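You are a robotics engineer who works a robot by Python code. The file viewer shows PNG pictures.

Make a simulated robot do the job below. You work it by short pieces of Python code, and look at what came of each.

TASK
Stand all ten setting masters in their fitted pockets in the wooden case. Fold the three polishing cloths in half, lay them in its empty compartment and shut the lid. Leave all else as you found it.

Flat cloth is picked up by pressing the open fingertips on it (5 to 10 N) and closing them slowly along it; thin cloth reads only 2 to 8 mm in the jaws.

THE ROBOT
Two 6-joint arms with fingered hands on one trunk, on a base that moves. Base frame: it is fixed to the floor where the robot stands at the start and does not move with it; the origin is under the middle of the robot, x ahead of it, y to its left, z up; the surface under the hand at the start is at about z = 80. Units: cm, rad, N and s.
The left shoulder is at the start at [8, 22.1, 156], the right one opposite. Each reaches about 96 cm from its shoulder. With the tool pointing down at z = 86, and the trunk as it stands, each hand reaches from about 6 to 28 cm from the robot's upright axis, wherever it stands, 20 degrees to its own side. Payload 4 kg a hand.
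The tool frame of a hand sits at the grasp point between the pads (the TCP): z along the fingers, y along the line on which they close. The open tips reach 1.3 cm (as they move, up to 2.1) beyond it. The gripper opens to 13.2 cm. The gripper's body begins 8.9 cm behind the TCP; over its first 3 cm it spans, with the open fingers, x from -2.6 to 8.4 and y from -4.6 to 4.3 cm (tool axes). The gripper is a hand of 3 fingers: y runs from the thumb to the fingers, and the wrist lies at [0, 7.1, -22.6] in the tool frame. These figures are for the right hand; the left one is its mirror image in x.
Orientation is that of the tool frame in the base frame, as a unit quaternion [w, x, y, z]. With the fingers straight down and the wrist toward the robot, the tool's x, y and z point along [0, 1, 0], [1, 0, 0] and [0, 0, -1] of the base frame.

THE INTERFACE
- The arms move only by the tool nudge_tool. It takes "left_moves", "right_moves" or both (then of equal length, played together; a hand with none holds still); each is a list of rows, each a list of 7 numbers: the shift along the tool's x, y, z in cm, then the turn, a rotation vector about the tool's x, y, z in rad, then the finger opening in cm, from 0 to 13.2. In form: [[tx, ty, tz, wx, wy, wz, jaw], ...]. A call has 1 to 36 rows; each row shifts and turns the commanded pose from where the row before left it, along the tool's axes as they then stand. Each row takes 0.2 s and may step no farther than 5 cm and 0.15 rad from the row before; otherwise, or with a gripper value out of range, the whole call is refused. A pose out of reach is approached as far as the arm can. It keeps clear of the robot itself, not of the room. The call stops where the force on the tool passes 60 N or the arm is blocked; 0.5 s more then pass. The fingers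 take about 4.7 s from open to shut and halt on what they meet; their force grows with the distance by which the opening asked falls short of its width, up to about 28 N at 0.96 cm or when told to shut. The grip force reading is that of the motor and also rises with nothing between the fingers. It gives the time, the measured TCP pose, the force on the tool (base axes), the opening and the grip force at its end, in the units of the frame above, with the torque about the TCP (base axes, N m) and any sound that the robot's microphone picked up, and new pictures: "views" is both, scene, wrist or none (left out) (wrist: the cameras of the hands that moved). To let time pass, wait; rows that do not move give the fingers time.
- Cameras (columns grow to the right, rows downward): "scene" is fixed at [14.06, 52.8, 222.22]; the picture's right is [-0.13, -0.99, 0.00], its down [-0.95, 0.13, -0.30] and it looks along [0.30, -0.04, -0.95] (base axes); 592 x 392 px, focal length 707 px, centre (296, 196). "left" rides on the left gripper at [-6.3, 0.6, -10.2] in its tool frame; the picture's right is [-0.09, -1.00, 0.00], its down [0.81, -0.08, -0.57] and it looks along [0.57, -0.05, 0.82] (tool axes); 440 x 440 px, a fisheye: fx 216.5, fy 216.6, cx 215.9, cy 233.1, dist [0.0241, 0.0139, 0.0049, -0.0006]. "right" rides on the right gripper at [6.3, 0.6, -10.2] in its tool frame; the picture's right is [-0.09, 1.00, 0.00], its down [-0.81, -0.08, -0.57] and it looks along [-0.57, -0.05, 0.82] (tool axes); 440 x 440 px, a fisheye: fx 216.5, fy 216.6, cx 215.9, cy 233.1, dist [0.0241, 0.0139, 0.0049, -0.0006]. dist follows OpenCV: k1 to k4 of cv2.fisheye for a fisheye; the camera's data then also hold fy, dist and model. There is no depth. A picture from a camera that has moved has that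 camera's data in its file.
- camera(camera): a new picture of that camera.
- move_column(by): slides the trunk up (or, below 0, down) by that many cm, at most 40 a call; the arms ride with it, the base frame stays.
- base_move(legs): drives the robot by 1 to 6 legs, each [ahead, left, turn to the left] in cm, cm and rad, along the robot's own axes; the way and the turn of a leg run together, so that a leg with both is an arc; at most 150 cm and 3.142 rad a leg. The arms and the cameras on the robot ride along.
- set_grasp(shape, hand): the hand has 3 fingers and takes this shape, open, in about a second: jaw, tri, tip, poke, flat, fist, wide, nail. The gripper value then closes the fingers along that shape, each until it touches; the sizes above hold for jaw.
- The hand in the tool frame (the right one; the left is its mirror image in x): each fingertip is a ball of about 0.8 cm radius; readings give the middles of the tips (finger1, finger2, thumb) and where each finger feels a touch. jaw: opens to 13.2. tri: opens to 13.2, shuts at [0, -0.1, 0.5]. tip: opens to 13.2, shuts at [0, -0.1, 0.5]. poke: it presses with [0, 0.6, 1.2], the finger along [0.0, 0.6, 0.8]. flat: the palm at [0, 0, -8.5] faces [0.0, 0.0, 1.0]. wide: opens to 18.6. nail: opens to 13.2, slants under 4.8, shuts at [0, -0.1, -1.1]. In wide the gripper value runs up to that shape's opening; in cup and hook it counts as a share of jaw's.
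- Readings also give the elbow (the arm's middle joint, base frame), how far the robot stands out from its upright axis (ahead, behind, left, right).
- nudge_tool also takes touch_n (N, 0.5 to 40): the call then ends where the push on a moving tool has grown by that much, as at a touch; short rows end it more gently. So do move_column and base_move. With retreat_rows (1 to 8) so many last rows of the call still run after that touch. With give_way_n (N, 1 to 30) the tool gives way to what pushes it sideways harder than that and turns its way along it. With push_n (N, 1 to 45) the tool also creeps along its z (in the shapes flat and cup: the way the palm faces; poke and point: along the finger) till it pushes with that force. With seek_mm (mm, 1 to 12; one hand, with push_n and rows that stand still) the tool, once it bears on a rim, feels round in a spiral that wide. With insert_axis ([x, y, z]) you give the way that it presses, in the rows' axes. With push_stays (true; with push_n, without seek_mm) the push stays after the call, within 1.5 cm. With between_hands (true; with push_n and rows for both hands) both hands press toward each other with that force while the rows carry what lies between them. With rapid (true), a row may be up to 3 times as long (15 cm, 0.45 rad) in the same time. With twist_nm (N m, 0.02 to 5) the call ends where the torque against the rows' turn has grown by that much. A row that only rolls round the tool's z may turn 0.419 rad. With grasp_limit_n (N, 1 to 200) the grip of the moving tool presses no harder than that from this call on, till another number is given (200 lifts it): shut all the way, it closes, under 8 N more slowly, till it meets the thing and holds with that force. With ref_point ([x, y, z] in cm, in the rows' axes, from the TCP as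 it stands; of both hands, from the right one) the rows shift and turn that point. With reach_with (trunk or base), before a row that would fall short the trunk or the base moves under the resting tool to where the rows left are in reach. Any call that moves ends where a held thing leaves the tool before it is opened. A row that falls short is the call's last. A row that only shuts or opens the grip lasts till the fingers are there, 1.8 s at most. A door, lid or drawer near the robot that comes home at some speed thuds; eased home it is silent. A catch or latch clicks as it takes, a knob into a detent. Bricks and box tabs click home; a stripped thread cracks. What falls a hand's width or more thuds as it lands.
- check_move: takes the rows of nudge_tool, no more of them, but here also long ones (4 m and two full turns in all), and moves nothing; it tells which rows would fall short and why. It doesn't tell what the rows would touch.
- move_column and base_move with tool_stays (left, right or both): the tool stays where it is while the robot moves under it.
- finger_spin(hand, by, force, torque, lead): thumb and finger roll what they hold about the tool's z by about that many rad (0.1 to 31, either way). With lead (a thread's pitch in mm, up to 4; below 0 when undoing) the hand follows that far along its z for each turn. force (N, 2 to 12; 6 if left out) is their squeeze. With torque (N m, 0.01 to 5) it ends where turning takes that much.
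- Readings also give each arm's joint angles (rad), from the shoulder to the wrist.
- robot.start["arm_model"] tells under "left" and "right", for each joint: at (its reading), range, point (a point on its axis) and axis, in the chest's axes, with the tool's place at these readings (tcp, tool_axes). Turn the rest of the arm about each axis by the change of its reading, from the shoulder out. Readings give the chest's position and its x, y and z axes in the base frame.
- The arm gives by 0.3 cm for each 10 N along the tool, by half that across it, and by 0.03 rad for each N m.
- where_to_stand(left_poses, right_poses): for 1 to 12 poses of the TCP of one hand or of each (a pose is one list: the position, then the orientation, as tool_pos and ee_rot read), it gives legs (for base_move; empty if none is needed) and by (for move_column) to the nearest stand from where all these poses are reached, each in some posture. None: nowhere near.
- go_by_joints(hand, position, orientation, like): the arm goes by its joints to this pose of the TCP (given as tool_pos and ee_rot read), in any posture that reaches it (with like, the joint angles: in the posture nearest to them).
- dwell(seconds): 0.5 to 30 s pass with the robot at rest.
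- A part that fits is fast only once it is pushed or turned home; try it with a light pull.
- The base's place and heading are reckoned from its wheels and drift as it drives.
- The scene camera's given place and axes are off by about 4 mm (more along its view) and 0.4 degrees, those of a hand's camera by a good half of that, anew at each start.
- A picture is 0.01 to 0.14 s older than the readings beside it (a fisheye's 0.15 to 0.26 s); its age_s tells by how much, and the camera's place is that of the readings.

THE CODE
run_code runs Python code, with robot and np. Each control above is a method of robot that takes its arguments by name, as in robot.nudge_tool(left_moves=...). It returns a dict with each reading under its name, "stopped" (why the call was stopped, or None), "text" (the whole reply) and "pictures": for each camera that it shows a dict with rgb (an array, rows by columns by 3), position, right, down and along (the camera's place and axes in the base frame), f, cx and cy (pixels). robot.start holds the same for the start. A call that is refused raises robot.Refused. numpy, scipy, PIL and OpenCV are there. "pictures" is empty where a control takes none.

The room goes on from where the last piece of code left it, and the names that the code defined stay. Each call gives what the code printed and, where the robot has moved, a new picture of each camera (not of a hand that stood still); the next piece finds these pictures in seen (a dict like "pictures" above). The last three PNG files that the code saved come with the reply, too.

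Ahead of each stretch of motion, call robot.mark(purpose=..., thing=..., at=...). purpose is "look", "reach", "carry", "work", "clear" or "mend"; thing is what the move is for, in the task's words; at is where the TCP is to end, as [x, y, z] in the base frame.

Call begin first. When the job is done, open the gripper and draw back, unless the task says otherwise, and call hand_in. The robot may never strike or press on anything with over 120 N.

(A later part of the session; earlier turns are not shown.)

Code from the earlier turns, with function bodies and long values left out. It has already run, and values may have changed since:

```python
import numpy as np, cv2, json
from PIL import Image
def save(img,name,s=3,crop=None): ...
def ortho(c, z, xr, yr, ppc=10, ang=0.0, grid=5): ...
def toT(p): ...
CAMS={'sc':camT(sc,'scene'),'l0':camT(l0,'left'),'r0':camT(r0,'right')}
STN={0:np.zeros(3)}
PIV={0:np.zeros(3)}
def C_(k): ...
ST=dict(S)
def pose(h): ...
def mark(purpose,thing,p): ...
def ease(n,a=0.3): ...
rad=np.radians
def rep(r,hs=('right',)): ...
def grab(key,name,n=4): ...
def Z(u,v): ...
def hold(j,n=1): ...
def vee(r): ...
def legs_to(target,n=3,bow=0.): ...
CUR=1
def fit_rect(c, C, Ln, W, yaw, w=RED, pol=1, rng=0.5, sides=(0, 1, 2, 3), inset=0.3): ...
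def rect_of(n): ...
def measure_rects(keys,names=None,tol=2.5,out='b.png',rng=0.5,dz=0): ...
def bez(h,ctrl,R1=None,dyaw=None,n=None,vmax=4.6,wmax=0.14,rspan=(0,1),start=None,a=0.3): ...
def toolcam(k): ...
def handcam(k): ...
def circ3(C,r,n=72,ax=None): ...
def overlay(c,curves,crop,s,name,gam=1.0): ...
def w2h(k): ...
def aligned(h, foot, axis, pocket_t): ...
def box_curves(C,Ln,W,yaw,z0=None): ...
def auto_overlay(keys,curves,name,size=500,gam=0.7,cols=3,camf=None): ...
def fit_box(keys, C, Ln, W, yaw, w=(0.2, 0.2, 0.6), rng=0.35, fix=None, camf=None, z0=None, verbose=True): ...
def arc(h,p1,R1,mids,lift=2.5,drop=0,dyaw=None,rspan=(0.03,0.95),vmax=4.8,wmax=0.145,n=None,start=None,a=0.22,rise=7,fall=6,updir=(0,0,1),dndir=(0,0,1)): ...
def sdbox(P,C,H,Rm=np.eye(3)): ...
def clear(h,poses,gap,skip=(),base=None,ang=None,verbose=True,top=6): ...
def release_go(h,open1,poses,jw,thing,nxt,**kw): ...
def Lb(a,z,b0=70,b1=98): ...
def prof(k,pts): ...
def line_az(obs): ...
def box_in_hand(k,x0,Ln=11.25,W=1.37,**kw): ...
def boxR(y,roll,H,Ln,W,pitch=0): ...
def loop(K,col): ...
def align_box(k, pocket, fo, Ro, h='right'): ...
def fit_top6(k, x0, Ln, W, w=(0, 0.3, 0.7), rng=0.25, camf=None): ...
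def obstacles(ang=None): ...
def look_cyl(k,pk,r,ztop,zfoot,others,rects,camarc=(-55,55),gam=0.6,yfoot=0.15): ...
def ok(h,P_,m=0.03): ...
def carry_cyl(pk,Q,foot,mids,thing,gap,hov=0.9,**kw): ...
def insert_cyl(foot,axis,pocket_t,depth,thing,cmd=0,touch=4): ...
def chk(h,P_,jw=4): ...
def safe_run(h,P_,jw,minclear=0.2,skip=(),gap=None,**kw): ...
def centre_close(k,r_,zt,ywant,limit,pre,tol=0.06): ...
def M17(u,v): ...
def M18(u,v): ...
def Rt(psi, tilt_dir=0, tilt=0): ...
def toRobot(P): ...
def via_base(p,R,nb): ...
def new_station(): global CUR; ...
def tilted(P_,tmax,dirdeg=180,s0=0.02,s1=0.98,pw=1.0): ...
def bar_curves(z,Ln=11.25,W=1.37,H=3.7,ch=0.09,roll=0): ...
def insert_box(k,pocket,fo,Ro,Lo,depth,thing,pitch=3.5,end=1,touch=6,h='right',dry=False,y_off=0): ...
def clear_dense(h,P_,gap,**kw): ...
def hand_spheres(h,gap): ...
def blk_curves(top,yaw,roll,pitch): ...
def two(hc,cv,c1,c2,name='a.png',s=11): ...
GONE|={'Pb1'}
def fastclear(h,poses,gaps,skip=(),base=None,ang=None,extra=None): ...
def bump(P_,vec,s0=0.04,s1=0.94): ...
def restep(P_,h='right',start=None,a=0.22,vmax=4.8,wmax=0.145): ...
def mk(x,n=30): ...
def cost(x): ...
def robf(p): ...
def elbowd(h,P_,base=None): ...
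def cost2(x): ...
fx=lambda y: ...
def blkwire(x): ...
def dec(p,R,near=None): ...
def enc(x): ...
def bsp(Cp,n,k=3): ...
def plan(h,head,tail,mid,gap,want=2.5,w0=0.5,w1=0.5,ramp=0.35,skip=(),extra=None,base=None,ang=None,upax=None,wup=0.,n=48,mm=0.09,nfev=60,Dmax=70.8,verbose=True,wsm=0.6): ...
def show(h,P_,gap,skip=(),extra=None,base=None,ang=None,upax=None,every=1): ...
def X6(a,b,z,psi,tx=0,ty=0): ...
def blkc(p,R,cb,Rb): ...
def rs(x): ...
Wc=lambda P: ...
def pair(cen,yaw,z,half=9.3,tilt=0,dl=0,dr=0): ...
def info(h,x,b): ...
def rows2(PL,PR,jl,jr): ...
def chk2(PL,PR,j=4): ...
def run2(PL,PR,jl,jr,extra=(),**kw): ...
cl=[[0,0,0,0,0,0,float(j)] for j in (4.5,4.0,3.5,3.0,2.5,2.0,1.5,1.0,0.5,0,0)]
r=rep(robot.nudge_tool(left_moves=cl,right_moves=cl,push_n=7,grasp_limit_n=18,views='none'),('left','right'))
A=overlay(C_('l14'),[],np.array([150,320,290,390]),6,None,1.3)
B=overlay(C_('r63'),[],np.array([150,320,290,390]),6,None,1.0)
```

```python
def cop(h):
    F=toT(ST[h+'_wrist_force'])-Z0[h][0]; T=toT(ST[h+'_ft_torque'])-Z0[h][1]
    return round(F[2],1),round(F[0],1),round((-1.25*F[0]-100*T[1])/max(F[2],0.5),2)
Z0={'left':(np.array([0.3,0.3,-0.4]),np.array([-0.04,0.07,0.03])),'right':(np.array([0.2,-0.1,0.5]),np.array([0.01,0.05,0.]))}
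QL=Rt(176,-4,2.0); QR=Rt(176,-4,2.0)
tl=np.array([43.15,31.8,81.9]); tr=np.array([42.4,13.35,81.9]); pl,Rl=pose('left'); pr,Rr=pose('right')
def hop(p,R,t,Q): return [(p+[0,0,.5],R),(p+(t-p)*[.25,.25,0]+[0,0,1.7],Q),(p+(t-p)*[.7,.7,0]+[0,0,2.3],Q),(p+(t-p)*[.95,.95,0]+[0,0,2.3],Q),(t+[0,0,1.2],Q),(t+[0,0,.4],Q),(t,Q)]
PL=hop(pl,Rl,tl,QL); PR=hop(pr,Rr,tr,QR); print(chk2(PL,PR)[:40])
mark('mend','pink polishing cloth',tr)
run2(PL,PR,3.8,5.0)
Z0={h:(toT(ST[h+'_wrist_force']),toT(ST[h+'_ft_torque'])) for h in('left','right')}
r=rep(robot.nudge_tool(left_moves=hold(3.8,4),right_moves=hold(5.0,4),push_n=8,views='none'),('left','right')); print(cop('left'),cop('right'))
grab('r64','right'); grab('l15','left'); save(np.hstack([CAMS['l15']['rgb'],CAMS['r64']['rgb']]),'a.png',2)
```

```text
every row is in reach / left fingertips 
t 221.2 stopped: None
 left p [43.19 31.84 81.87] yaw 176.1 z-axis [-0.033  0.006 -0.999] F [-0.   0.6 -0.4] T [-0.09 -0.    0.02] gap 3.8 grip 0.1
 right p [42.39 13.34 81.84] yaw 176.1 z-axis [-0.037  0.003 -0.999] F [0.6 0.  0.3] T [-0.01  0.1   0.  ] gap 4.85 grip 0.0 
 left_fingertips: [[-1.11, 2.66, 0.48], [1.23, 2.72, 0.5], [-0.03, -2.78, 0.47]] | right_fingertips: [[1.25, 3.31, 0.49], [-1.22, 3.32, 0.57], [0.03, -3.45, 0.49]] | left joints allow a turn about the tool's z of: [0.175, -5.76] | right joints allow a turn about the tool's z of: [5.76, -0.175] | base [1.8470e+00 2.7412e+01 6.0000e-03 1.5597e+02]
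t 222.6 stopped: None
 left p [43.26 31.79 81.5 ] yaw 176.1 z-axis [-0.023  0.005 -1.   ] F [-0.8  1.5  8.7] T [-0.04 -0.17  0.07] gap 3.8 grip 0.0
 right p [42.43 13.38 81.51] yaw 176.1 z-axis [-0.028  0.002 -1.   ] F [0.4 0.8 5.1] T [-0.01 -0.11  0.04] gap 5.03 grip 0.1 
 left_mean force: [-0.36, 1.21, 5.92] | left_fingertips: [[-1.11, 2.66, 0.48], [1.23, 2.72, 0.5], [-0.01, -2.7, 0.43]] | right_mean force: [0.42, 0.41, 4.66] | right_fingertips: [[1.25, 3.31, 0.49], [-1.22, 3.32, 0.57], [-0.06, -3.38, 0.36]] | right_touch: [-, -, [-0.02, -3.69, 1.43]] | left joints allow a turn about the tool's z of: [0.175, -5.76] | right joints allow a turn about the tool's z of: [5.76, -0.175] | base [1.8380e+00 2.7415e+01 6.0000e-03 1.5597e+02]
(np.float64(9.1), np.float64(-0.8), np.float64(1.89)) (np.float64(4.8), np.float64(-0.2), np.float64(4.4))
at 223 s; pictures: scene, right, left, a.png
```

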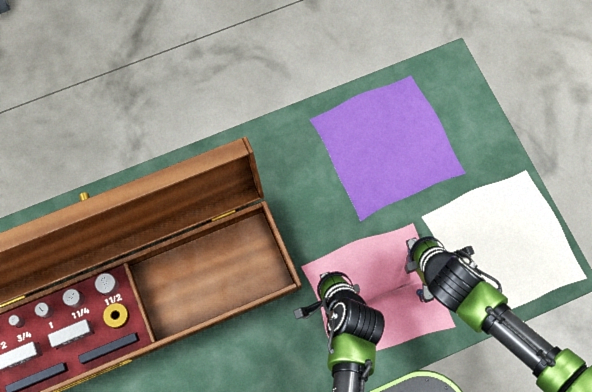

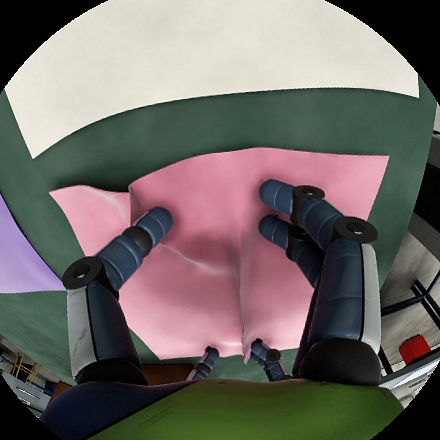

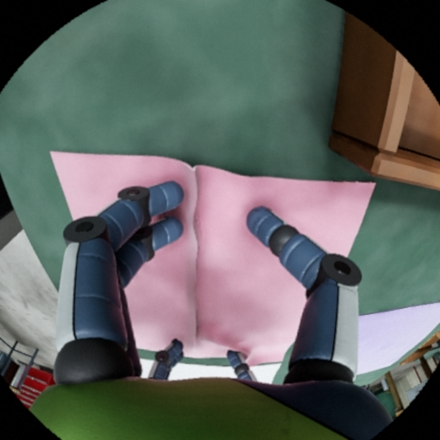

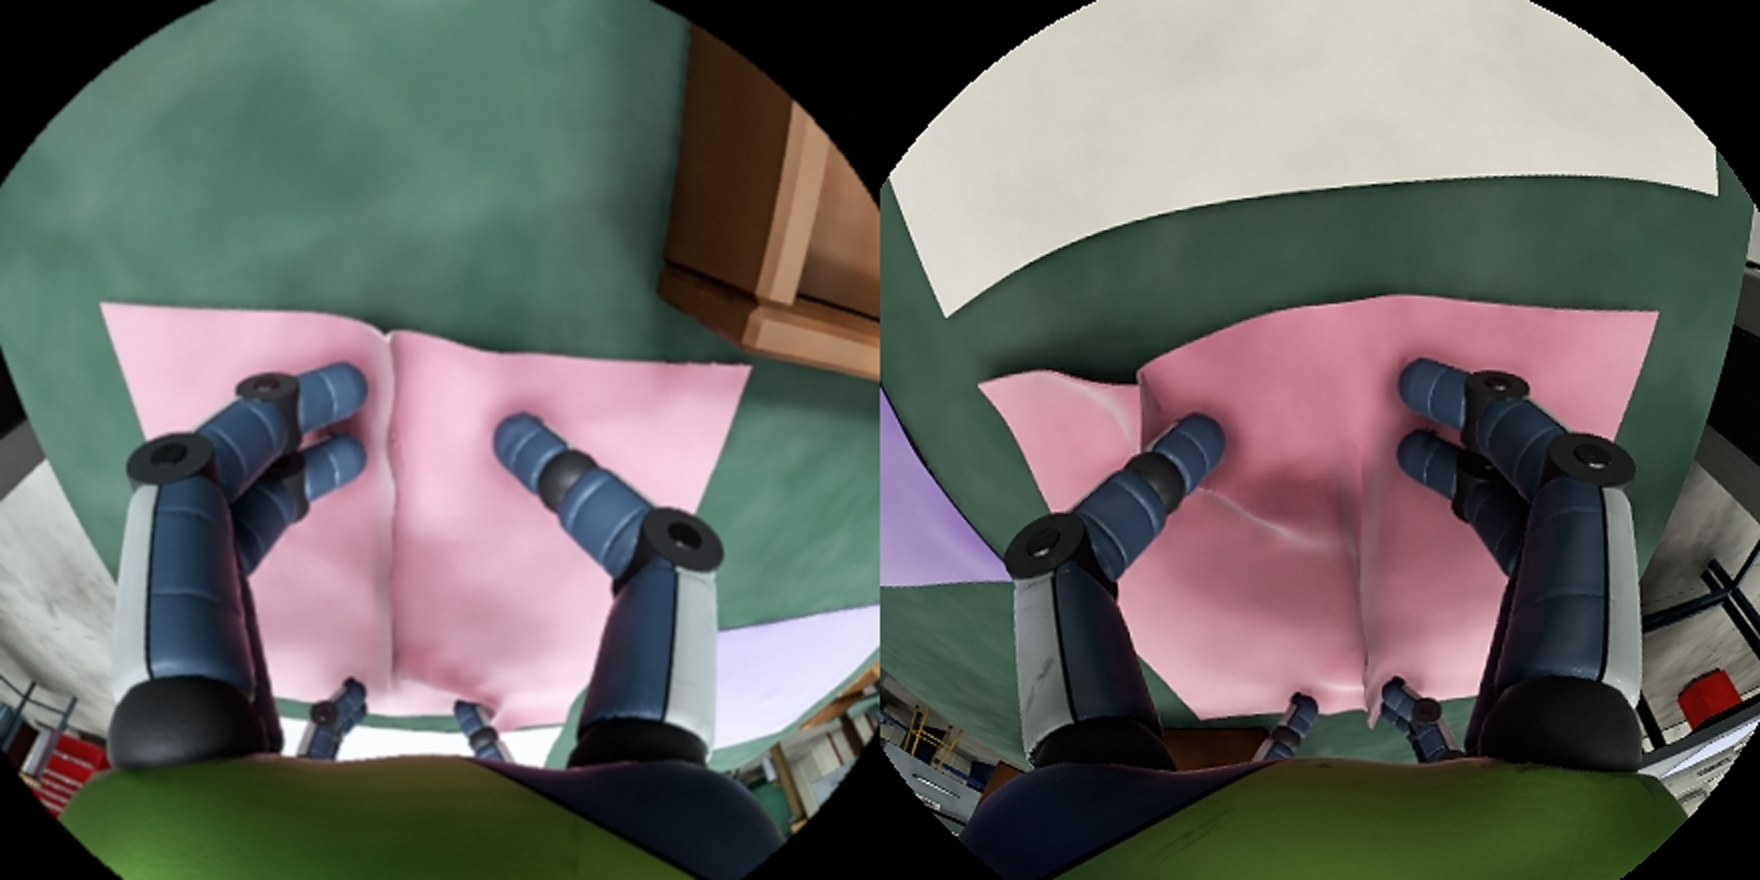

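```python
def tiltrow(h,deg,j,dz=0.):
    p,R=pose(h); w=R.T@(np.array([0,1,0.])*rad(deg)); return [0,0,dz,*map(float,w),float(j)]
mark('work','pink polishing cloth',tr-[0,0,.6])
Lr=[tiltrow('left',-0.2,3.8),tiltrow('left',0,3.4),tiltrow('left',0,3.0),tiltrow('left',0,2.6)]
Rr_=[tiltrow('right',-0.8,5.0),tiltrow('right',0,4.5),tiltrow('right',0,4.0),tiltrow('right',0,3.5)]
r=rep(robot.nudge_tool(left_moves=Lr,right_moves=Rr_,push_n=8,views='none'),('left','right')); print(cop('left'),cop('right'))
grab('r65','right'); grab('l16','left'); save(np.hstack([CAMS['l16']['rgb'],CAMS['r65']['rgb']]),'a.png',2)
Image.fromarray(np.vstack([np.hstack([ortho(C_(k),80.05,(28,56),(6,38),16,0,2) for k in ks]) for ks in(('l15','r64'),('l16','r65'))])).save('b.png')
```

```text
t 225.7 stopped: None
 left p [42.97 31.81 81.37] yaw 175.9 z-axis [-0.034  0.003 -0.999] F [-3.7  0.2  6.9] T [-0.    0.25  0.03] gap 2.3 grip 1.5
 right p [42.19 13.35 81.36] yaw 175.8 z-axis [-0.028  0.002 -1.   ] F [-3.3  1.   7.5] T [0.04 0.21 0.03] gap 2.88 grip 2.3 
 left_mean force: [-2.58, 0.58, 8.23] | left_fingertips: [[-1.28, 1.99, 0.47], [1.28, 1.97, 0.44], [-0.04, -1.66, 0.33]] | left_touch: [-, -, [0.01, -1.71, 1.25]] | right_mean force: [-2.21, -0.94, 8.26] | right_fingertips: [[1.22, 2.14, 0.46], [-1.18, 2.49, 0.48], [-0.06, -1.74, 0.26]] | right_touch: [-, -, [0.09, -1.89, 1.21]] | left joints allow a turn about the tool's z of: [0.175, -5.76] | right joints allow a turn about the tool's z of: [5.76, -0.175] | base [1.8380e+00 2.7415e+01 6.0000e-03 1.5598e+02]
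(np.float64(7.3), np.float64(-3.6), np.float64(-2.87)) (np.float64(7.2), np.float64(-4.0), np.float64(-0.84))
at 226 s; pictures: scene, right, left, a.png, b.png
```

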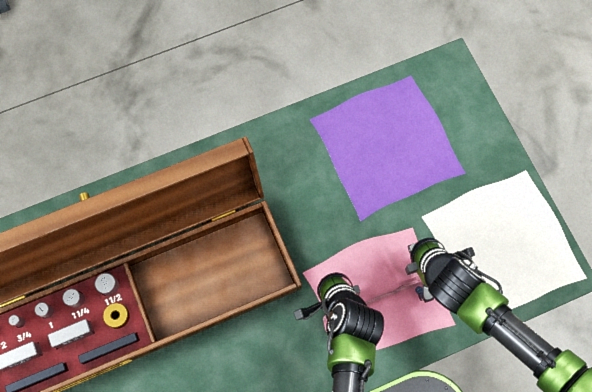

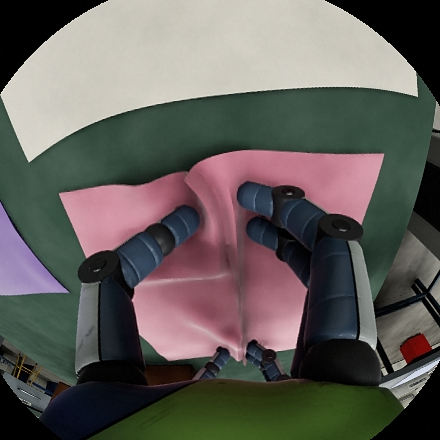

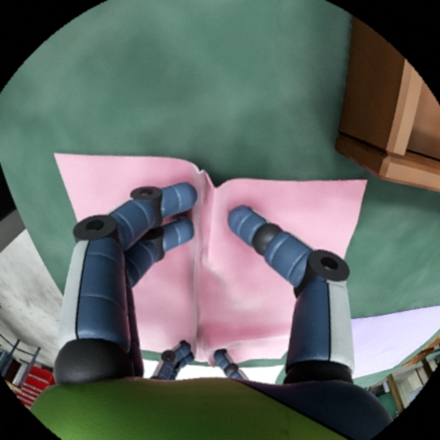

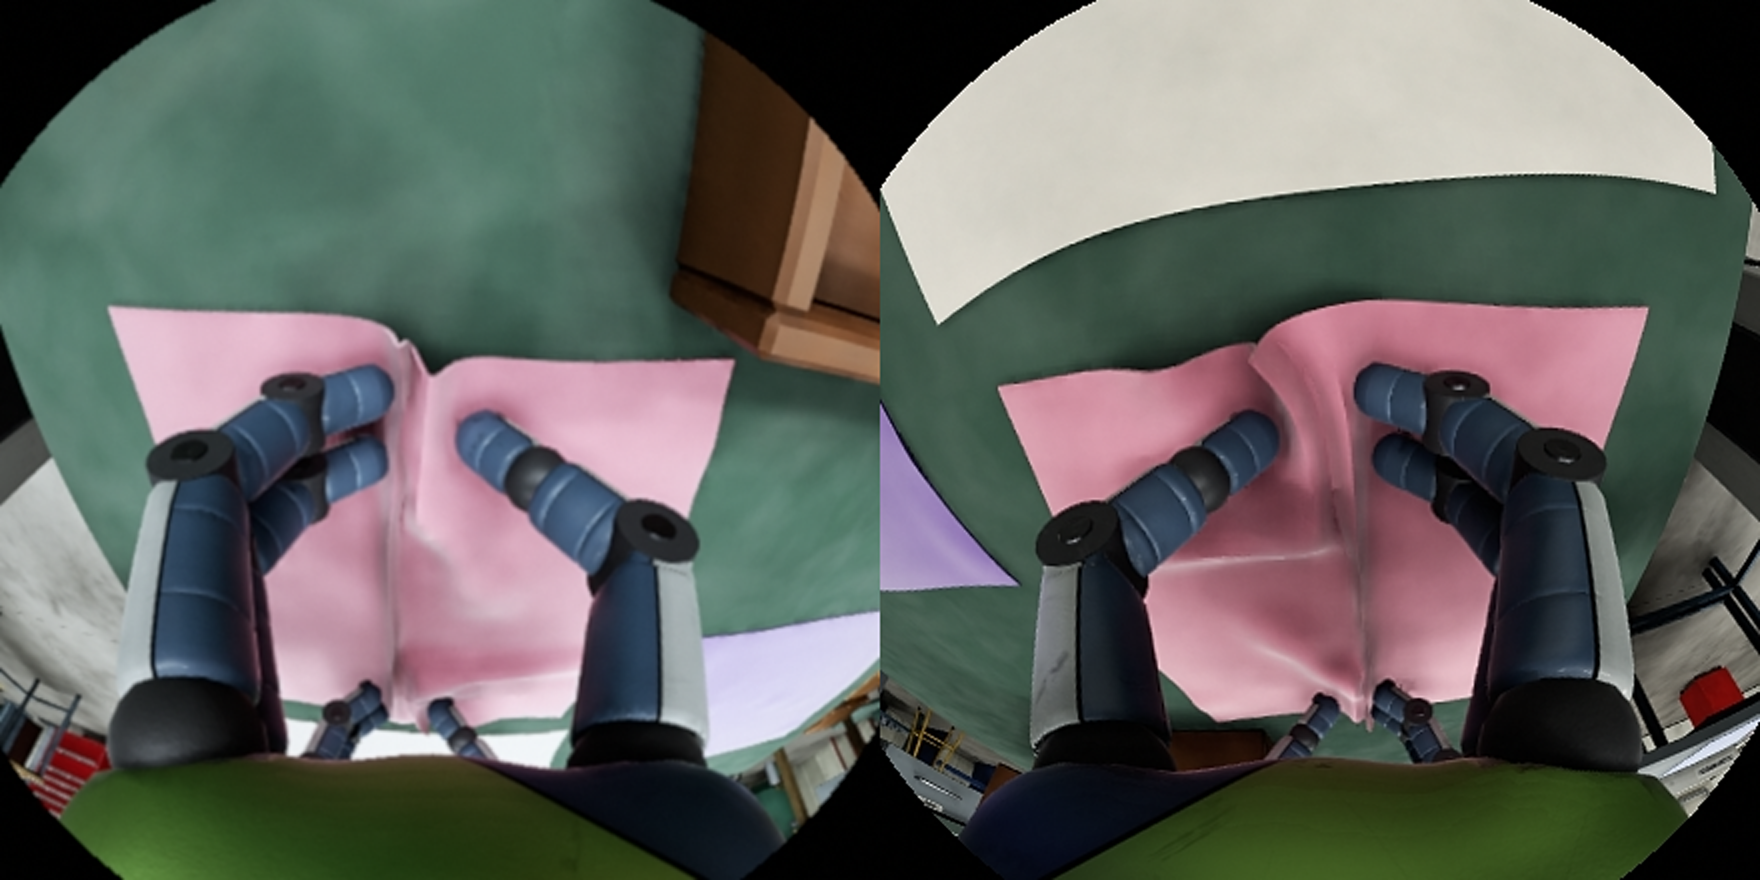

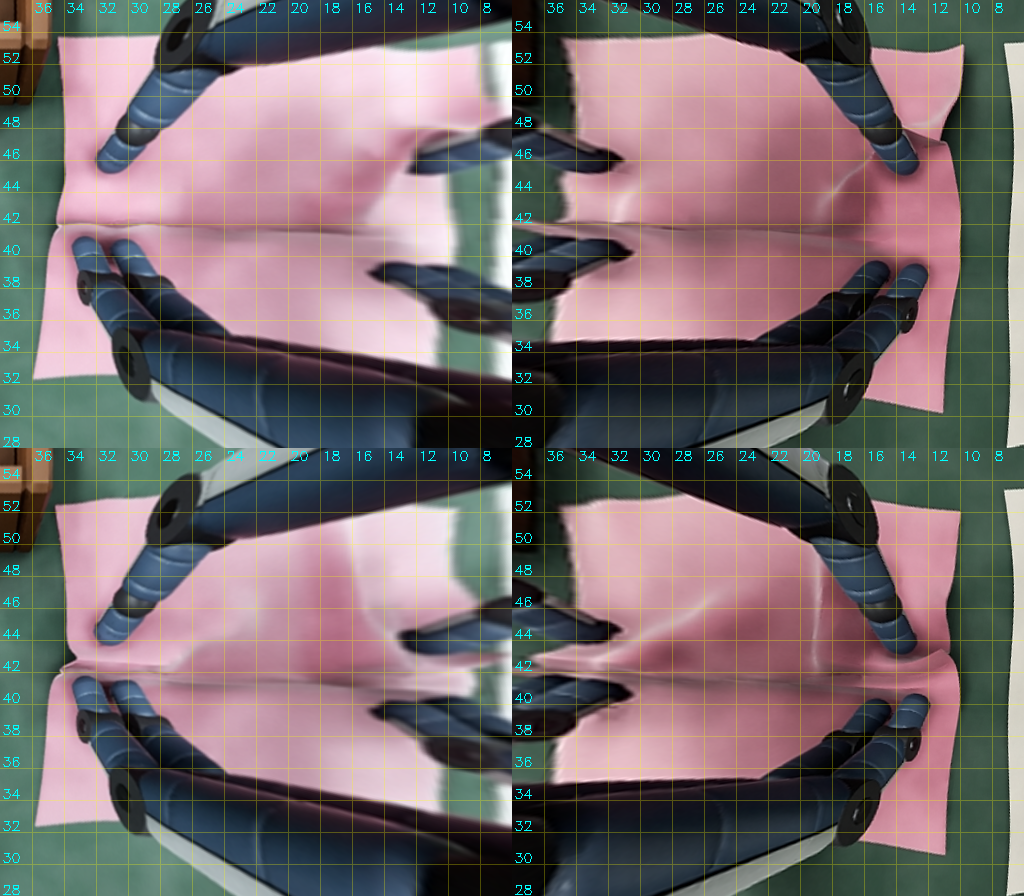

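```python
print(pose('left')[0],pose('right')[0],ST['left_finger_gap'],ST['right_finger_gap'])
Lr=[tiltrow('left',0.3,1.9),tiltrow('left',0.3,1.4),tiltrow('left',0.3,0.9),tiltrow('left',0,0),tiltrow('left',0,0)]
Rr_=[tiltrow('right',0.4,2.3),tiltrow('right',0.4,1.7),tiltrow('right',0.4,1.0),tiltrow('right',0,0),tiltrow('right',0,0)]
r=rep(robot.nudge_tool(left_moves=Lr,right_moves=Rr_,push_n=6,grasp_limit_n=18,views='none'),('left','right')); print(cop('left'),cop('right'))
grab('r66','right'); grab('l17','left'); save(np.hstack([CAMS['l17']['rgb'],CAMS['r66']['rgb']]),'a.png',2)
A=overlay(C_('l17'),[],np.array([160,150,280,270]),7,None,1.0); B=overlay(C_('r66'),[],np.array([160,150,280,270]),7,None,1.0)
Image.fromarray(np.hstack([A,B])).save('b.png')
```

```text
[42.97294302 31.81369175 81.37      ] [42.19339225 13.35043092 81.36      ] 2.3 2.88
t 227.4 stopped: None
 left p [43.17 31.75 81.24] yaw 175.9 z-axis [-0.042  0.004 -0.999] F [0.2 0.5 7.6] T [-0.01  0.08  0.04] gap 1.2 grip 18.4
 right p [42.42 13.34 81.18] yaw 175.9 z-axis [-0.042 -0.003 -0.999] F [0.7 0.  6.7] T [-0.03  0.13  0.01] gap 1.25 grip 17.6 
 left_mean force: [0.79, 0.75, 6.97] | left_fingertips: [[-1.21, 1.09, 0.32], [1.19, 1.01, 0.27], [-0.02, -0.69, 0.02]] | right_mean force: [0.55, -0.42, 8.5] | right_fingertips: [[1.21, 1.06, 0.22], [-1.31, 0.77, 0.24], [-0.02, -0.6, -0.01]] | left joints allow a turn about the tool's z of: [0.175, -5.76] | right joints allow a turn about the tool's z of: [5.76, -0.175] | base [1.8470e+00 2.7412e+01 6.0000e-03 1.5598e+02]
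(np.float64(8.0), np.float64(0.3), np.float64(-1.05)) (np.float64(6.4), np.float64(0.1), np.float64(-0.55))
at 227 s; pictures: scene, right, left, a.png, b.png
```

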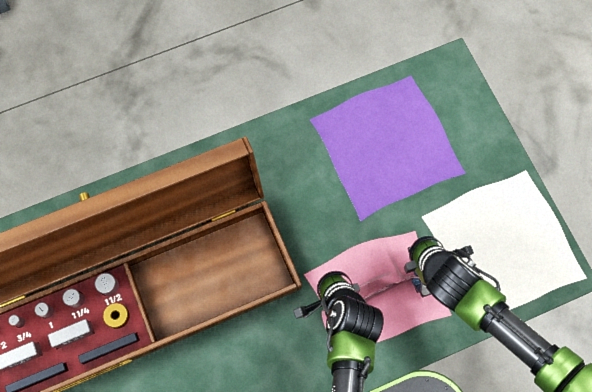

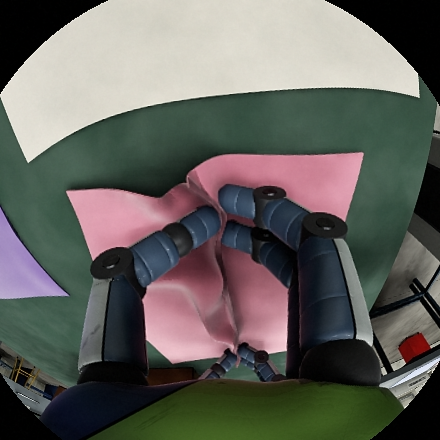

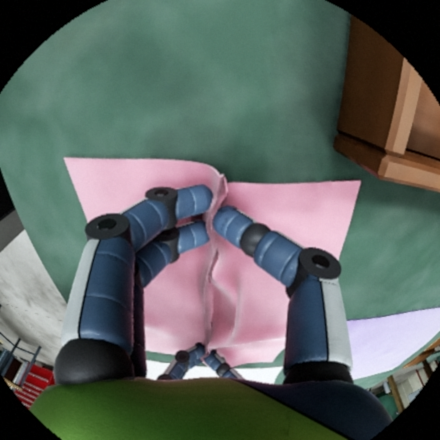

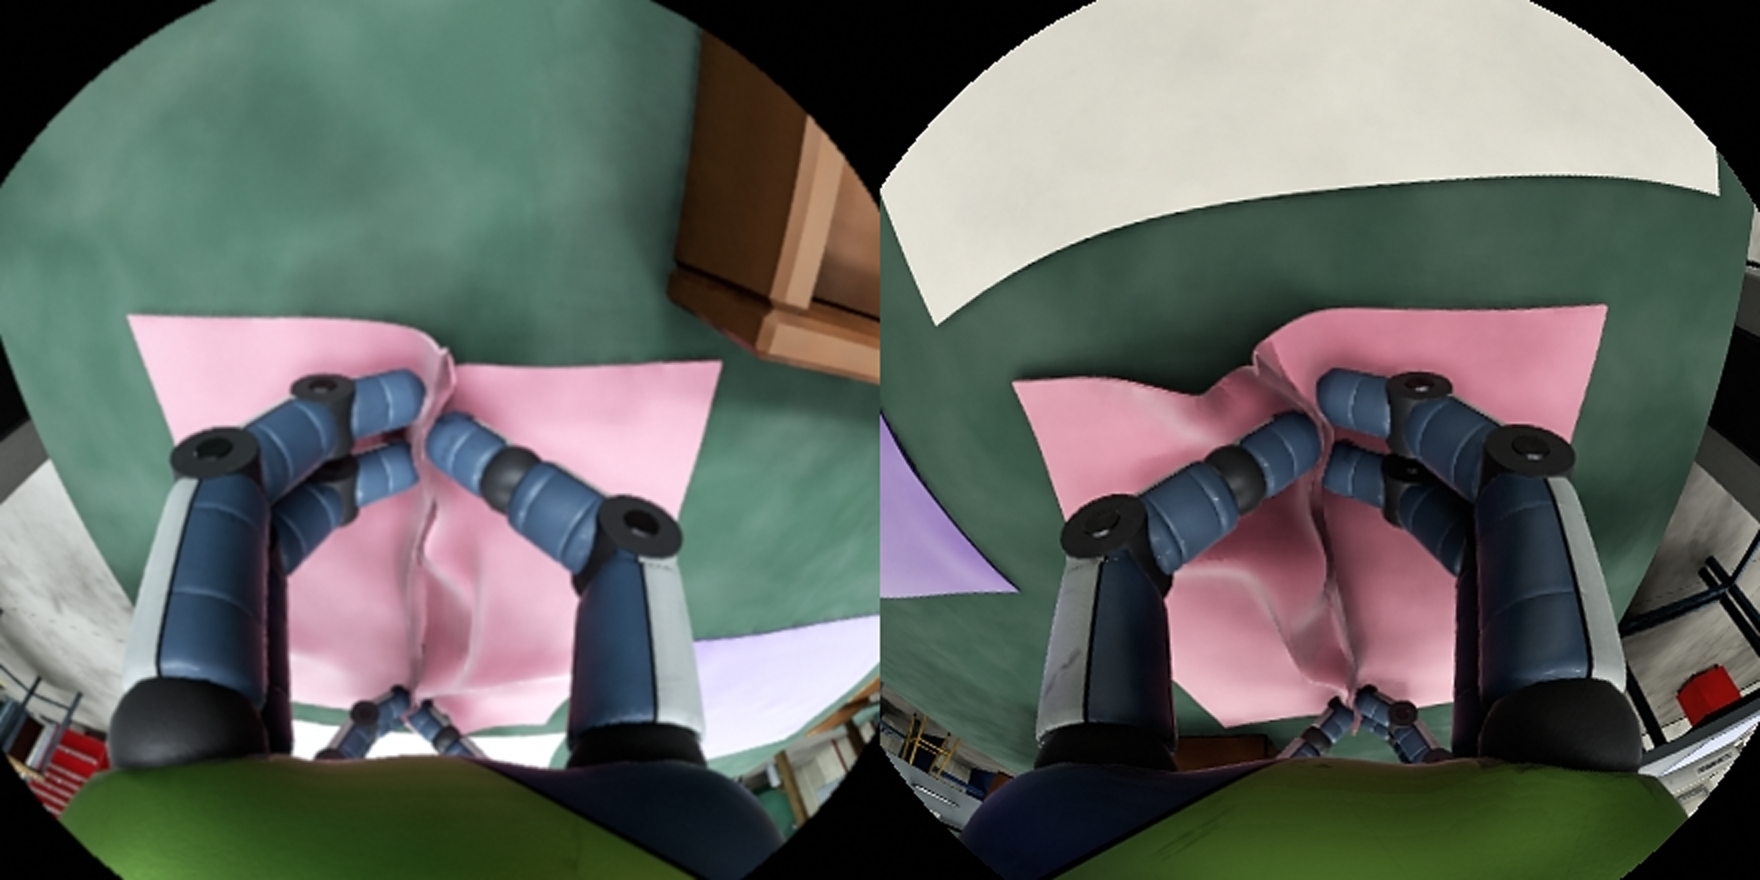

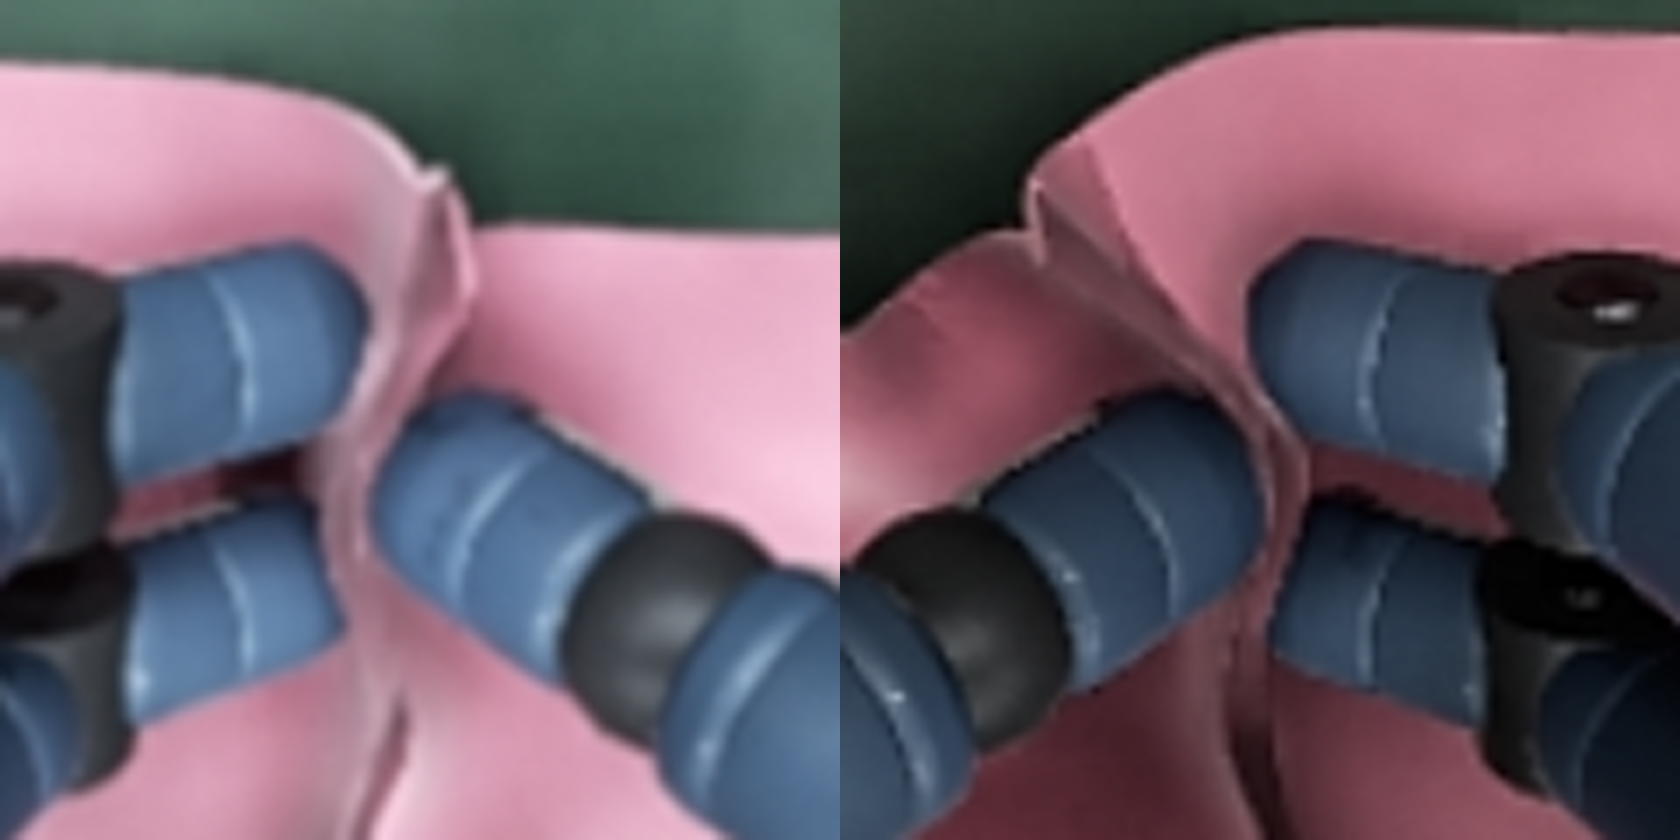

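```python
def pairpath(keys,n,a=0.3):
    """keys: list of (centre xyz, yaw of the line, tilt, half); starts from the measured poses"""
    (pl,Rl),(pr,Rr)=pose('left'),pose('right'); out=[]
    for i,(p0,R0) in enumerate(((pl,Rl),(pr,Rr))):
        X=[dec(p0,R0,180)]+[dec(*pair(c_,y_,c_[2],half=h_,tilt=t_)[i],180) for c_,y_,t_,h_ in keys]
        out.append(np.array(X))
    B=[bsp(X,200) for X in out]; s=np.r_[0,np.cumsum(np.linalg.norm(np.diff((B[0]+B[1])/2,axis=0),axis=1))]; t=ease(n,a)*s[-1]
    return [[enc(np.array([np.interp(x,s,b_[:,j]) for j in range(6)])) for x in t] for b_ in B]
pl,pr=pose('left')[0],pose('right')[0]; cen=(pl+pr)/2; hf=np.linalg.norm((pl-pr)[:2])/2; yw=-np.degrees(np.arctan2((pl-pr)[0],(pl-pr)[1])); print(cen,hf,yw)
PL,PR=pairpath([(cen+[0,0,5],yw,-1,hf),(cen+[0,0,11],yw,0,hf),(cen+[0.5,0.5,17],0,6,hf)],12,0.4)
print(chk2(PL,PR)[:40],[p[0][2].round(1) for p in PL])
mark('work','pink polishing cloth',PR[-1][0]); run2(PL,PR,0,0)
grab('r67','right'); grab('l18','left'); save(np.hstack([CAMS['l18']['rgb'],CAMS['r67']['rgb']]),'a.png',2)
```

```text
[42.79578331 22.54438409 81.21      ] 9.21174522009809 -2.345578985301669
every row is in reach / left fingertips  [np.float64(81.8), np.float64(82.7), np.float64(84.0), np.float64(85.7), np.float64(87.8), np.float64(89.9), np.float64(92.1), np.float64(94.1), np.float64(95.7), np.float64(96.9), np.float64(97.7), np.float64(98.2)]
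t 230.4 stopped: None
 left p [43.24 32.35 97.87] yaw 179.9 z-axis [ 0.095 -0.    -0.995] F [-0.1 -0.2 -1.3] T [-0.04 -0.05  0.01] gap 0.95 grip 18.0
 right p [43.27 13.74 97.98] yaw 180.1 z-axis [ 0.102  0.005 -0.995] F [-0.4  0.2 -0.7] T [ 0.03 -0.09  0.02] gap 0.6 grip 17.8 
 left_fingertips: [[-1.15, 0.88, 0.41], [1.19, 0.92, 0.43], [0.01, -0.73, 0.05]] | right_fingertips: [[1.22, 0.9, 0.37], [-1.21, 0.8, 0.37], [0.02, -0.5, 0.14]] | left joints allow a turn about the tool's z of: [0.349, -1.396] | right joints allow a turn about the tool's z of: [1.571, -0.175] | base [1.8470e+00 2.7412e+01 6.0000e-03 1.5597e+02]
at 231 s; pictures: scene, right, left, a.png
```

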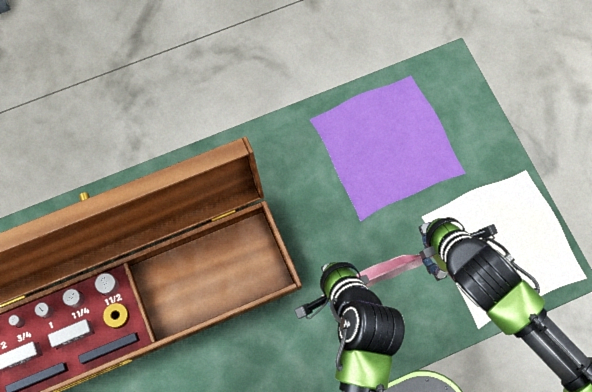

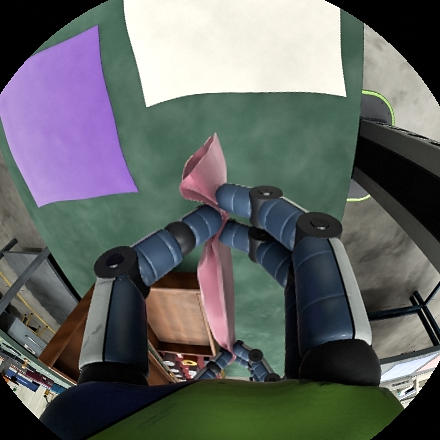

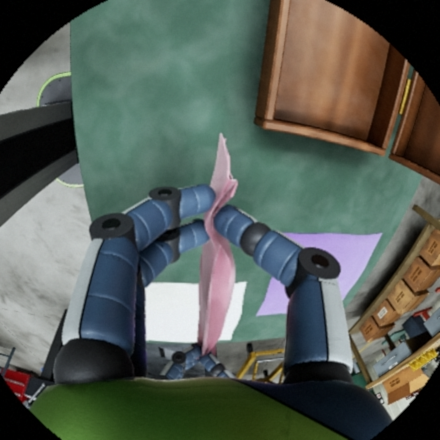

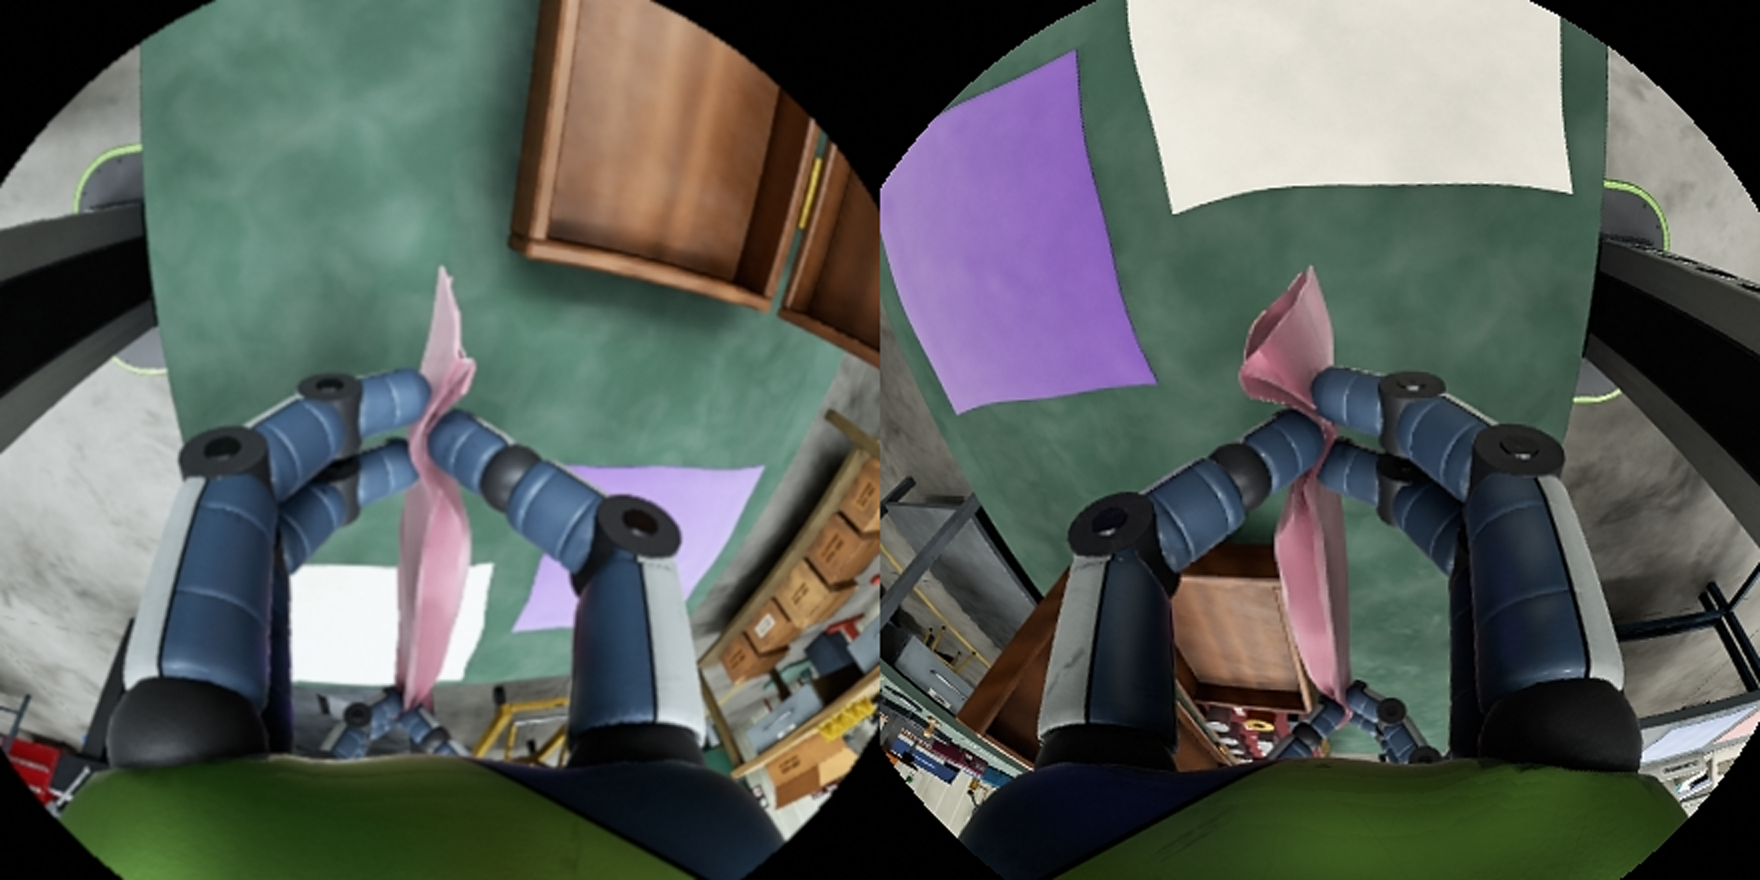

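```python
GONE.update(['piFL','piFR','piNL','c112','P112']) if isinstance(GONE,set) else GONE.extend(['piFL','piFR','piNL','c112','P112'])
lg=legs_to((6,48,0),n=1); print(lg)
mark('carry','pink polishing cloth',[47.4,34.4,98])
r=rep(robot.base_move(legs=lg),('left','right')); new_station()
grab('s54','scene'); grab('r68','right'); grab('l19','left')
save(np.hstack([CAMS['l19']['rgb'],CAMS['r68']['rgb']]),'a.png',2)
Image.fromarray(np.hstack([ortho(C_(k),84.75,(44,74),(32,72),20,0,2) for k in('l19','r68')])).save('b.png')
```

```text
[[4.213084896372554, 20.575434699756023, -0.005856240984397094]]
t 232.9 stopped: None
 left p [47.4 52.4 97.8] yaw 179.6 z-axis [ 0.102 -0.006 -0.995] F [-0.1  0.1 -0.7] T [-0.06 -0.03  0.03] gap 0.95 grip 17.9
 right p [47.29 33.8  97.97] yaw 179.8 z-axis [ 0.1    0.003 -0.995] F [-0.3 -0.  -0.2] T [ 0.05 -0.05  0.03] gap 0.55 grip 18.2 
 left_fingertips: [[-1.15, 0.88, 0.41], [1.19, 0.92, 0.43], [0.01, -0.73, 0.05]] | right_fingertips: [[1.22, 0.9, 0.37], [-1.21, 0.8, 0.37], [0.02, -0.5, 0.14]] | base [  6.408  46.693  -0.    155.97 ]
at 233 s; pictures: scene, right, left, a.png, b.png
```

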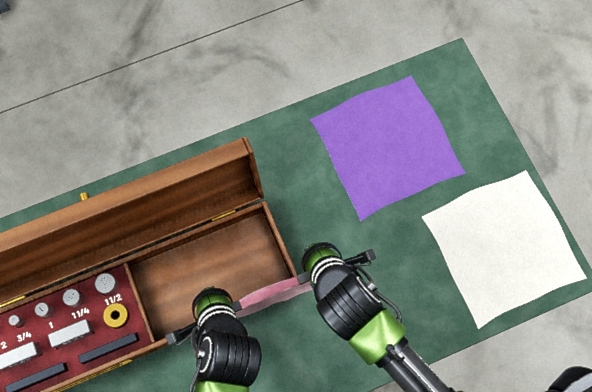

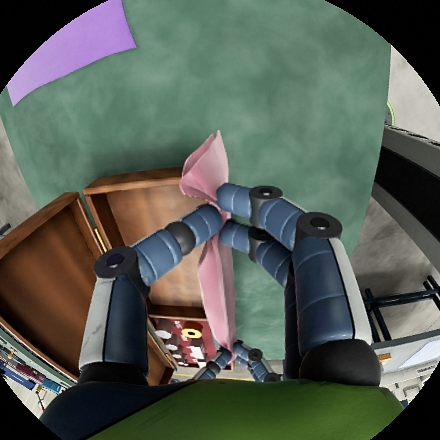

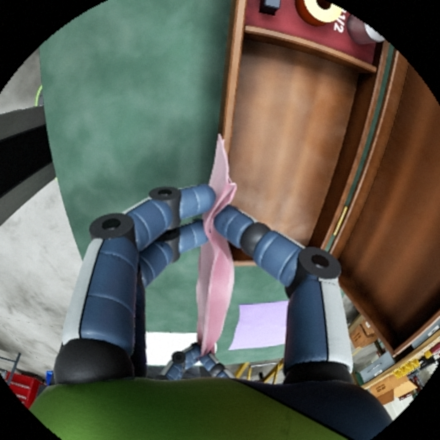

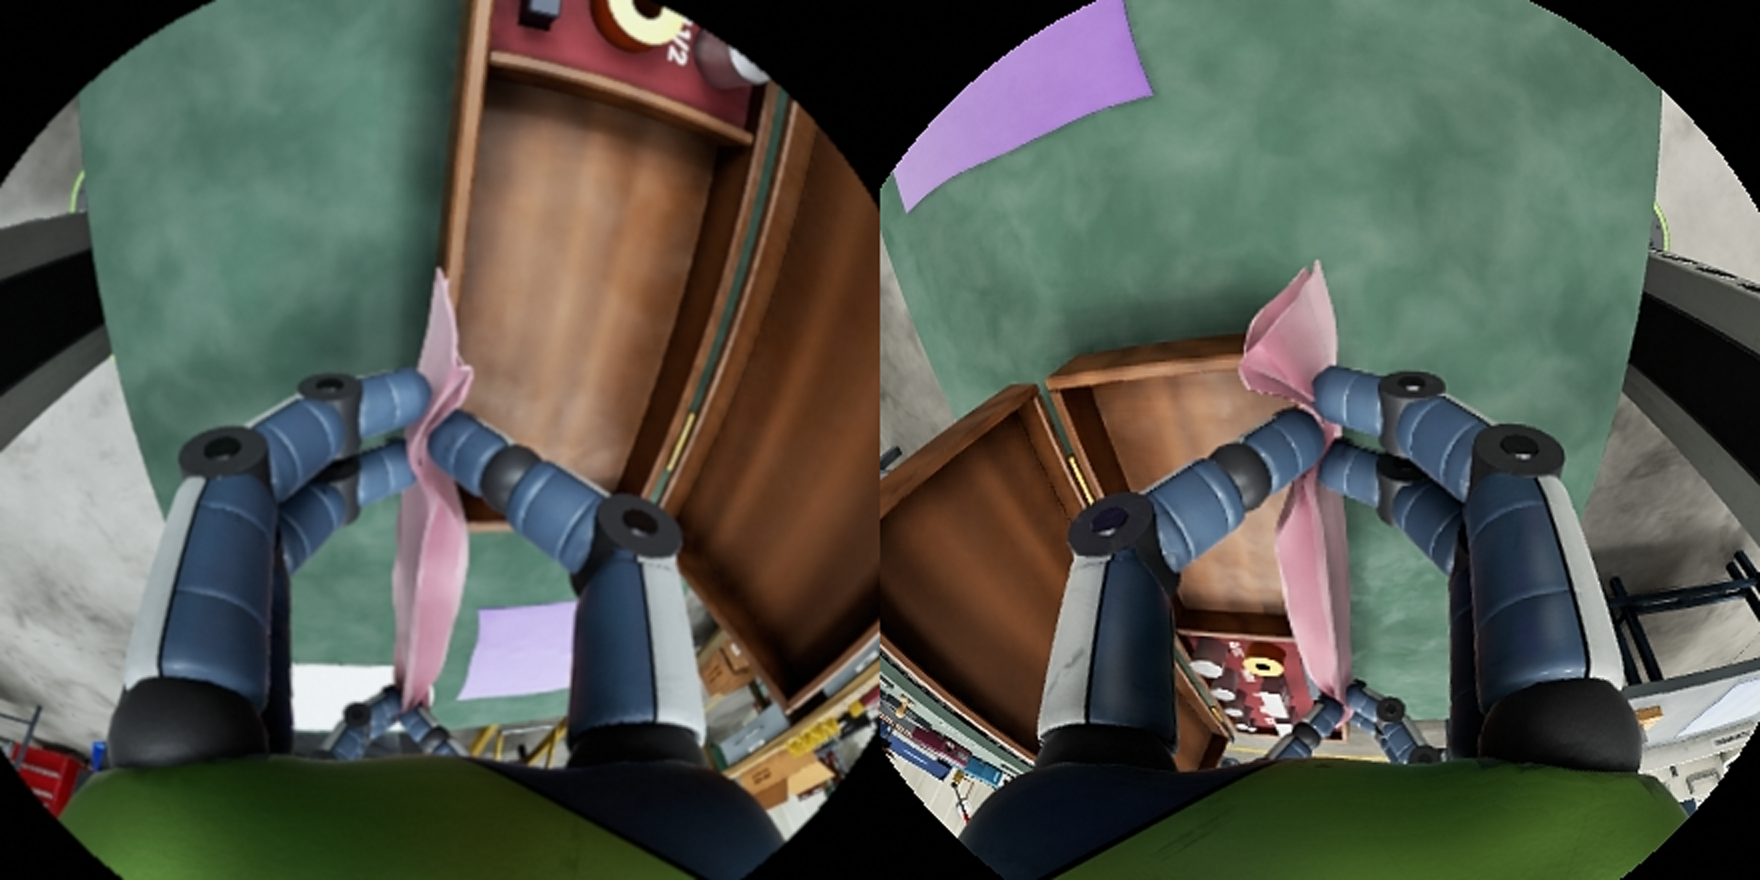

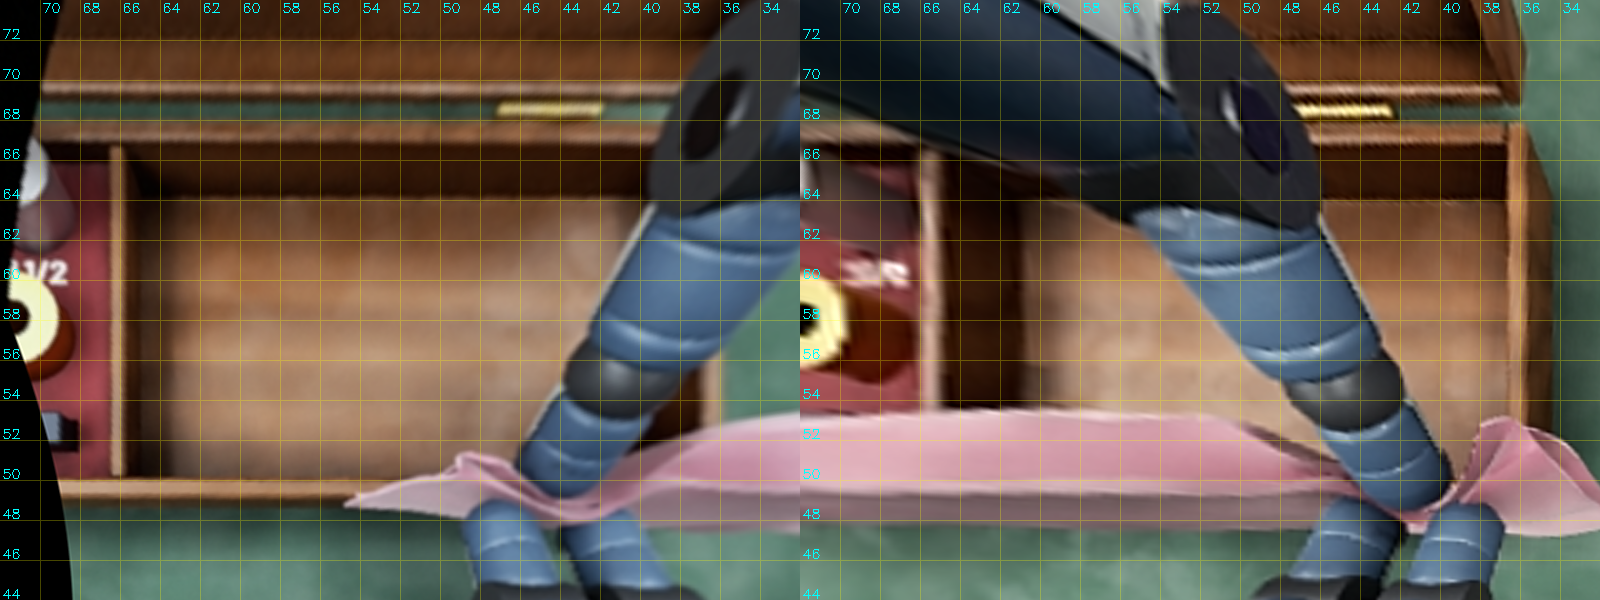

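```python
print(PIV[CUR])
STN[CUR]=STN[CUR]+[0.42,0.65,0]; print(pose('left')[0],pose('right')[0])
Image.fromarray(np.hstack([ortho(C_(k),80.05,(28,56),(6,38),24,0,2) for k in('l17','r66')])).save('a.png')
save(CAMS['s54']['rgb'],'b.png',6,(190,230,370,350))
```

```text
[45. 60.  0.]
[47.82419165 53.04516001 97.8       ] [47.71358774 34.44995184 97.97      ]
at 233 s; pictures: a.png, b.png
```

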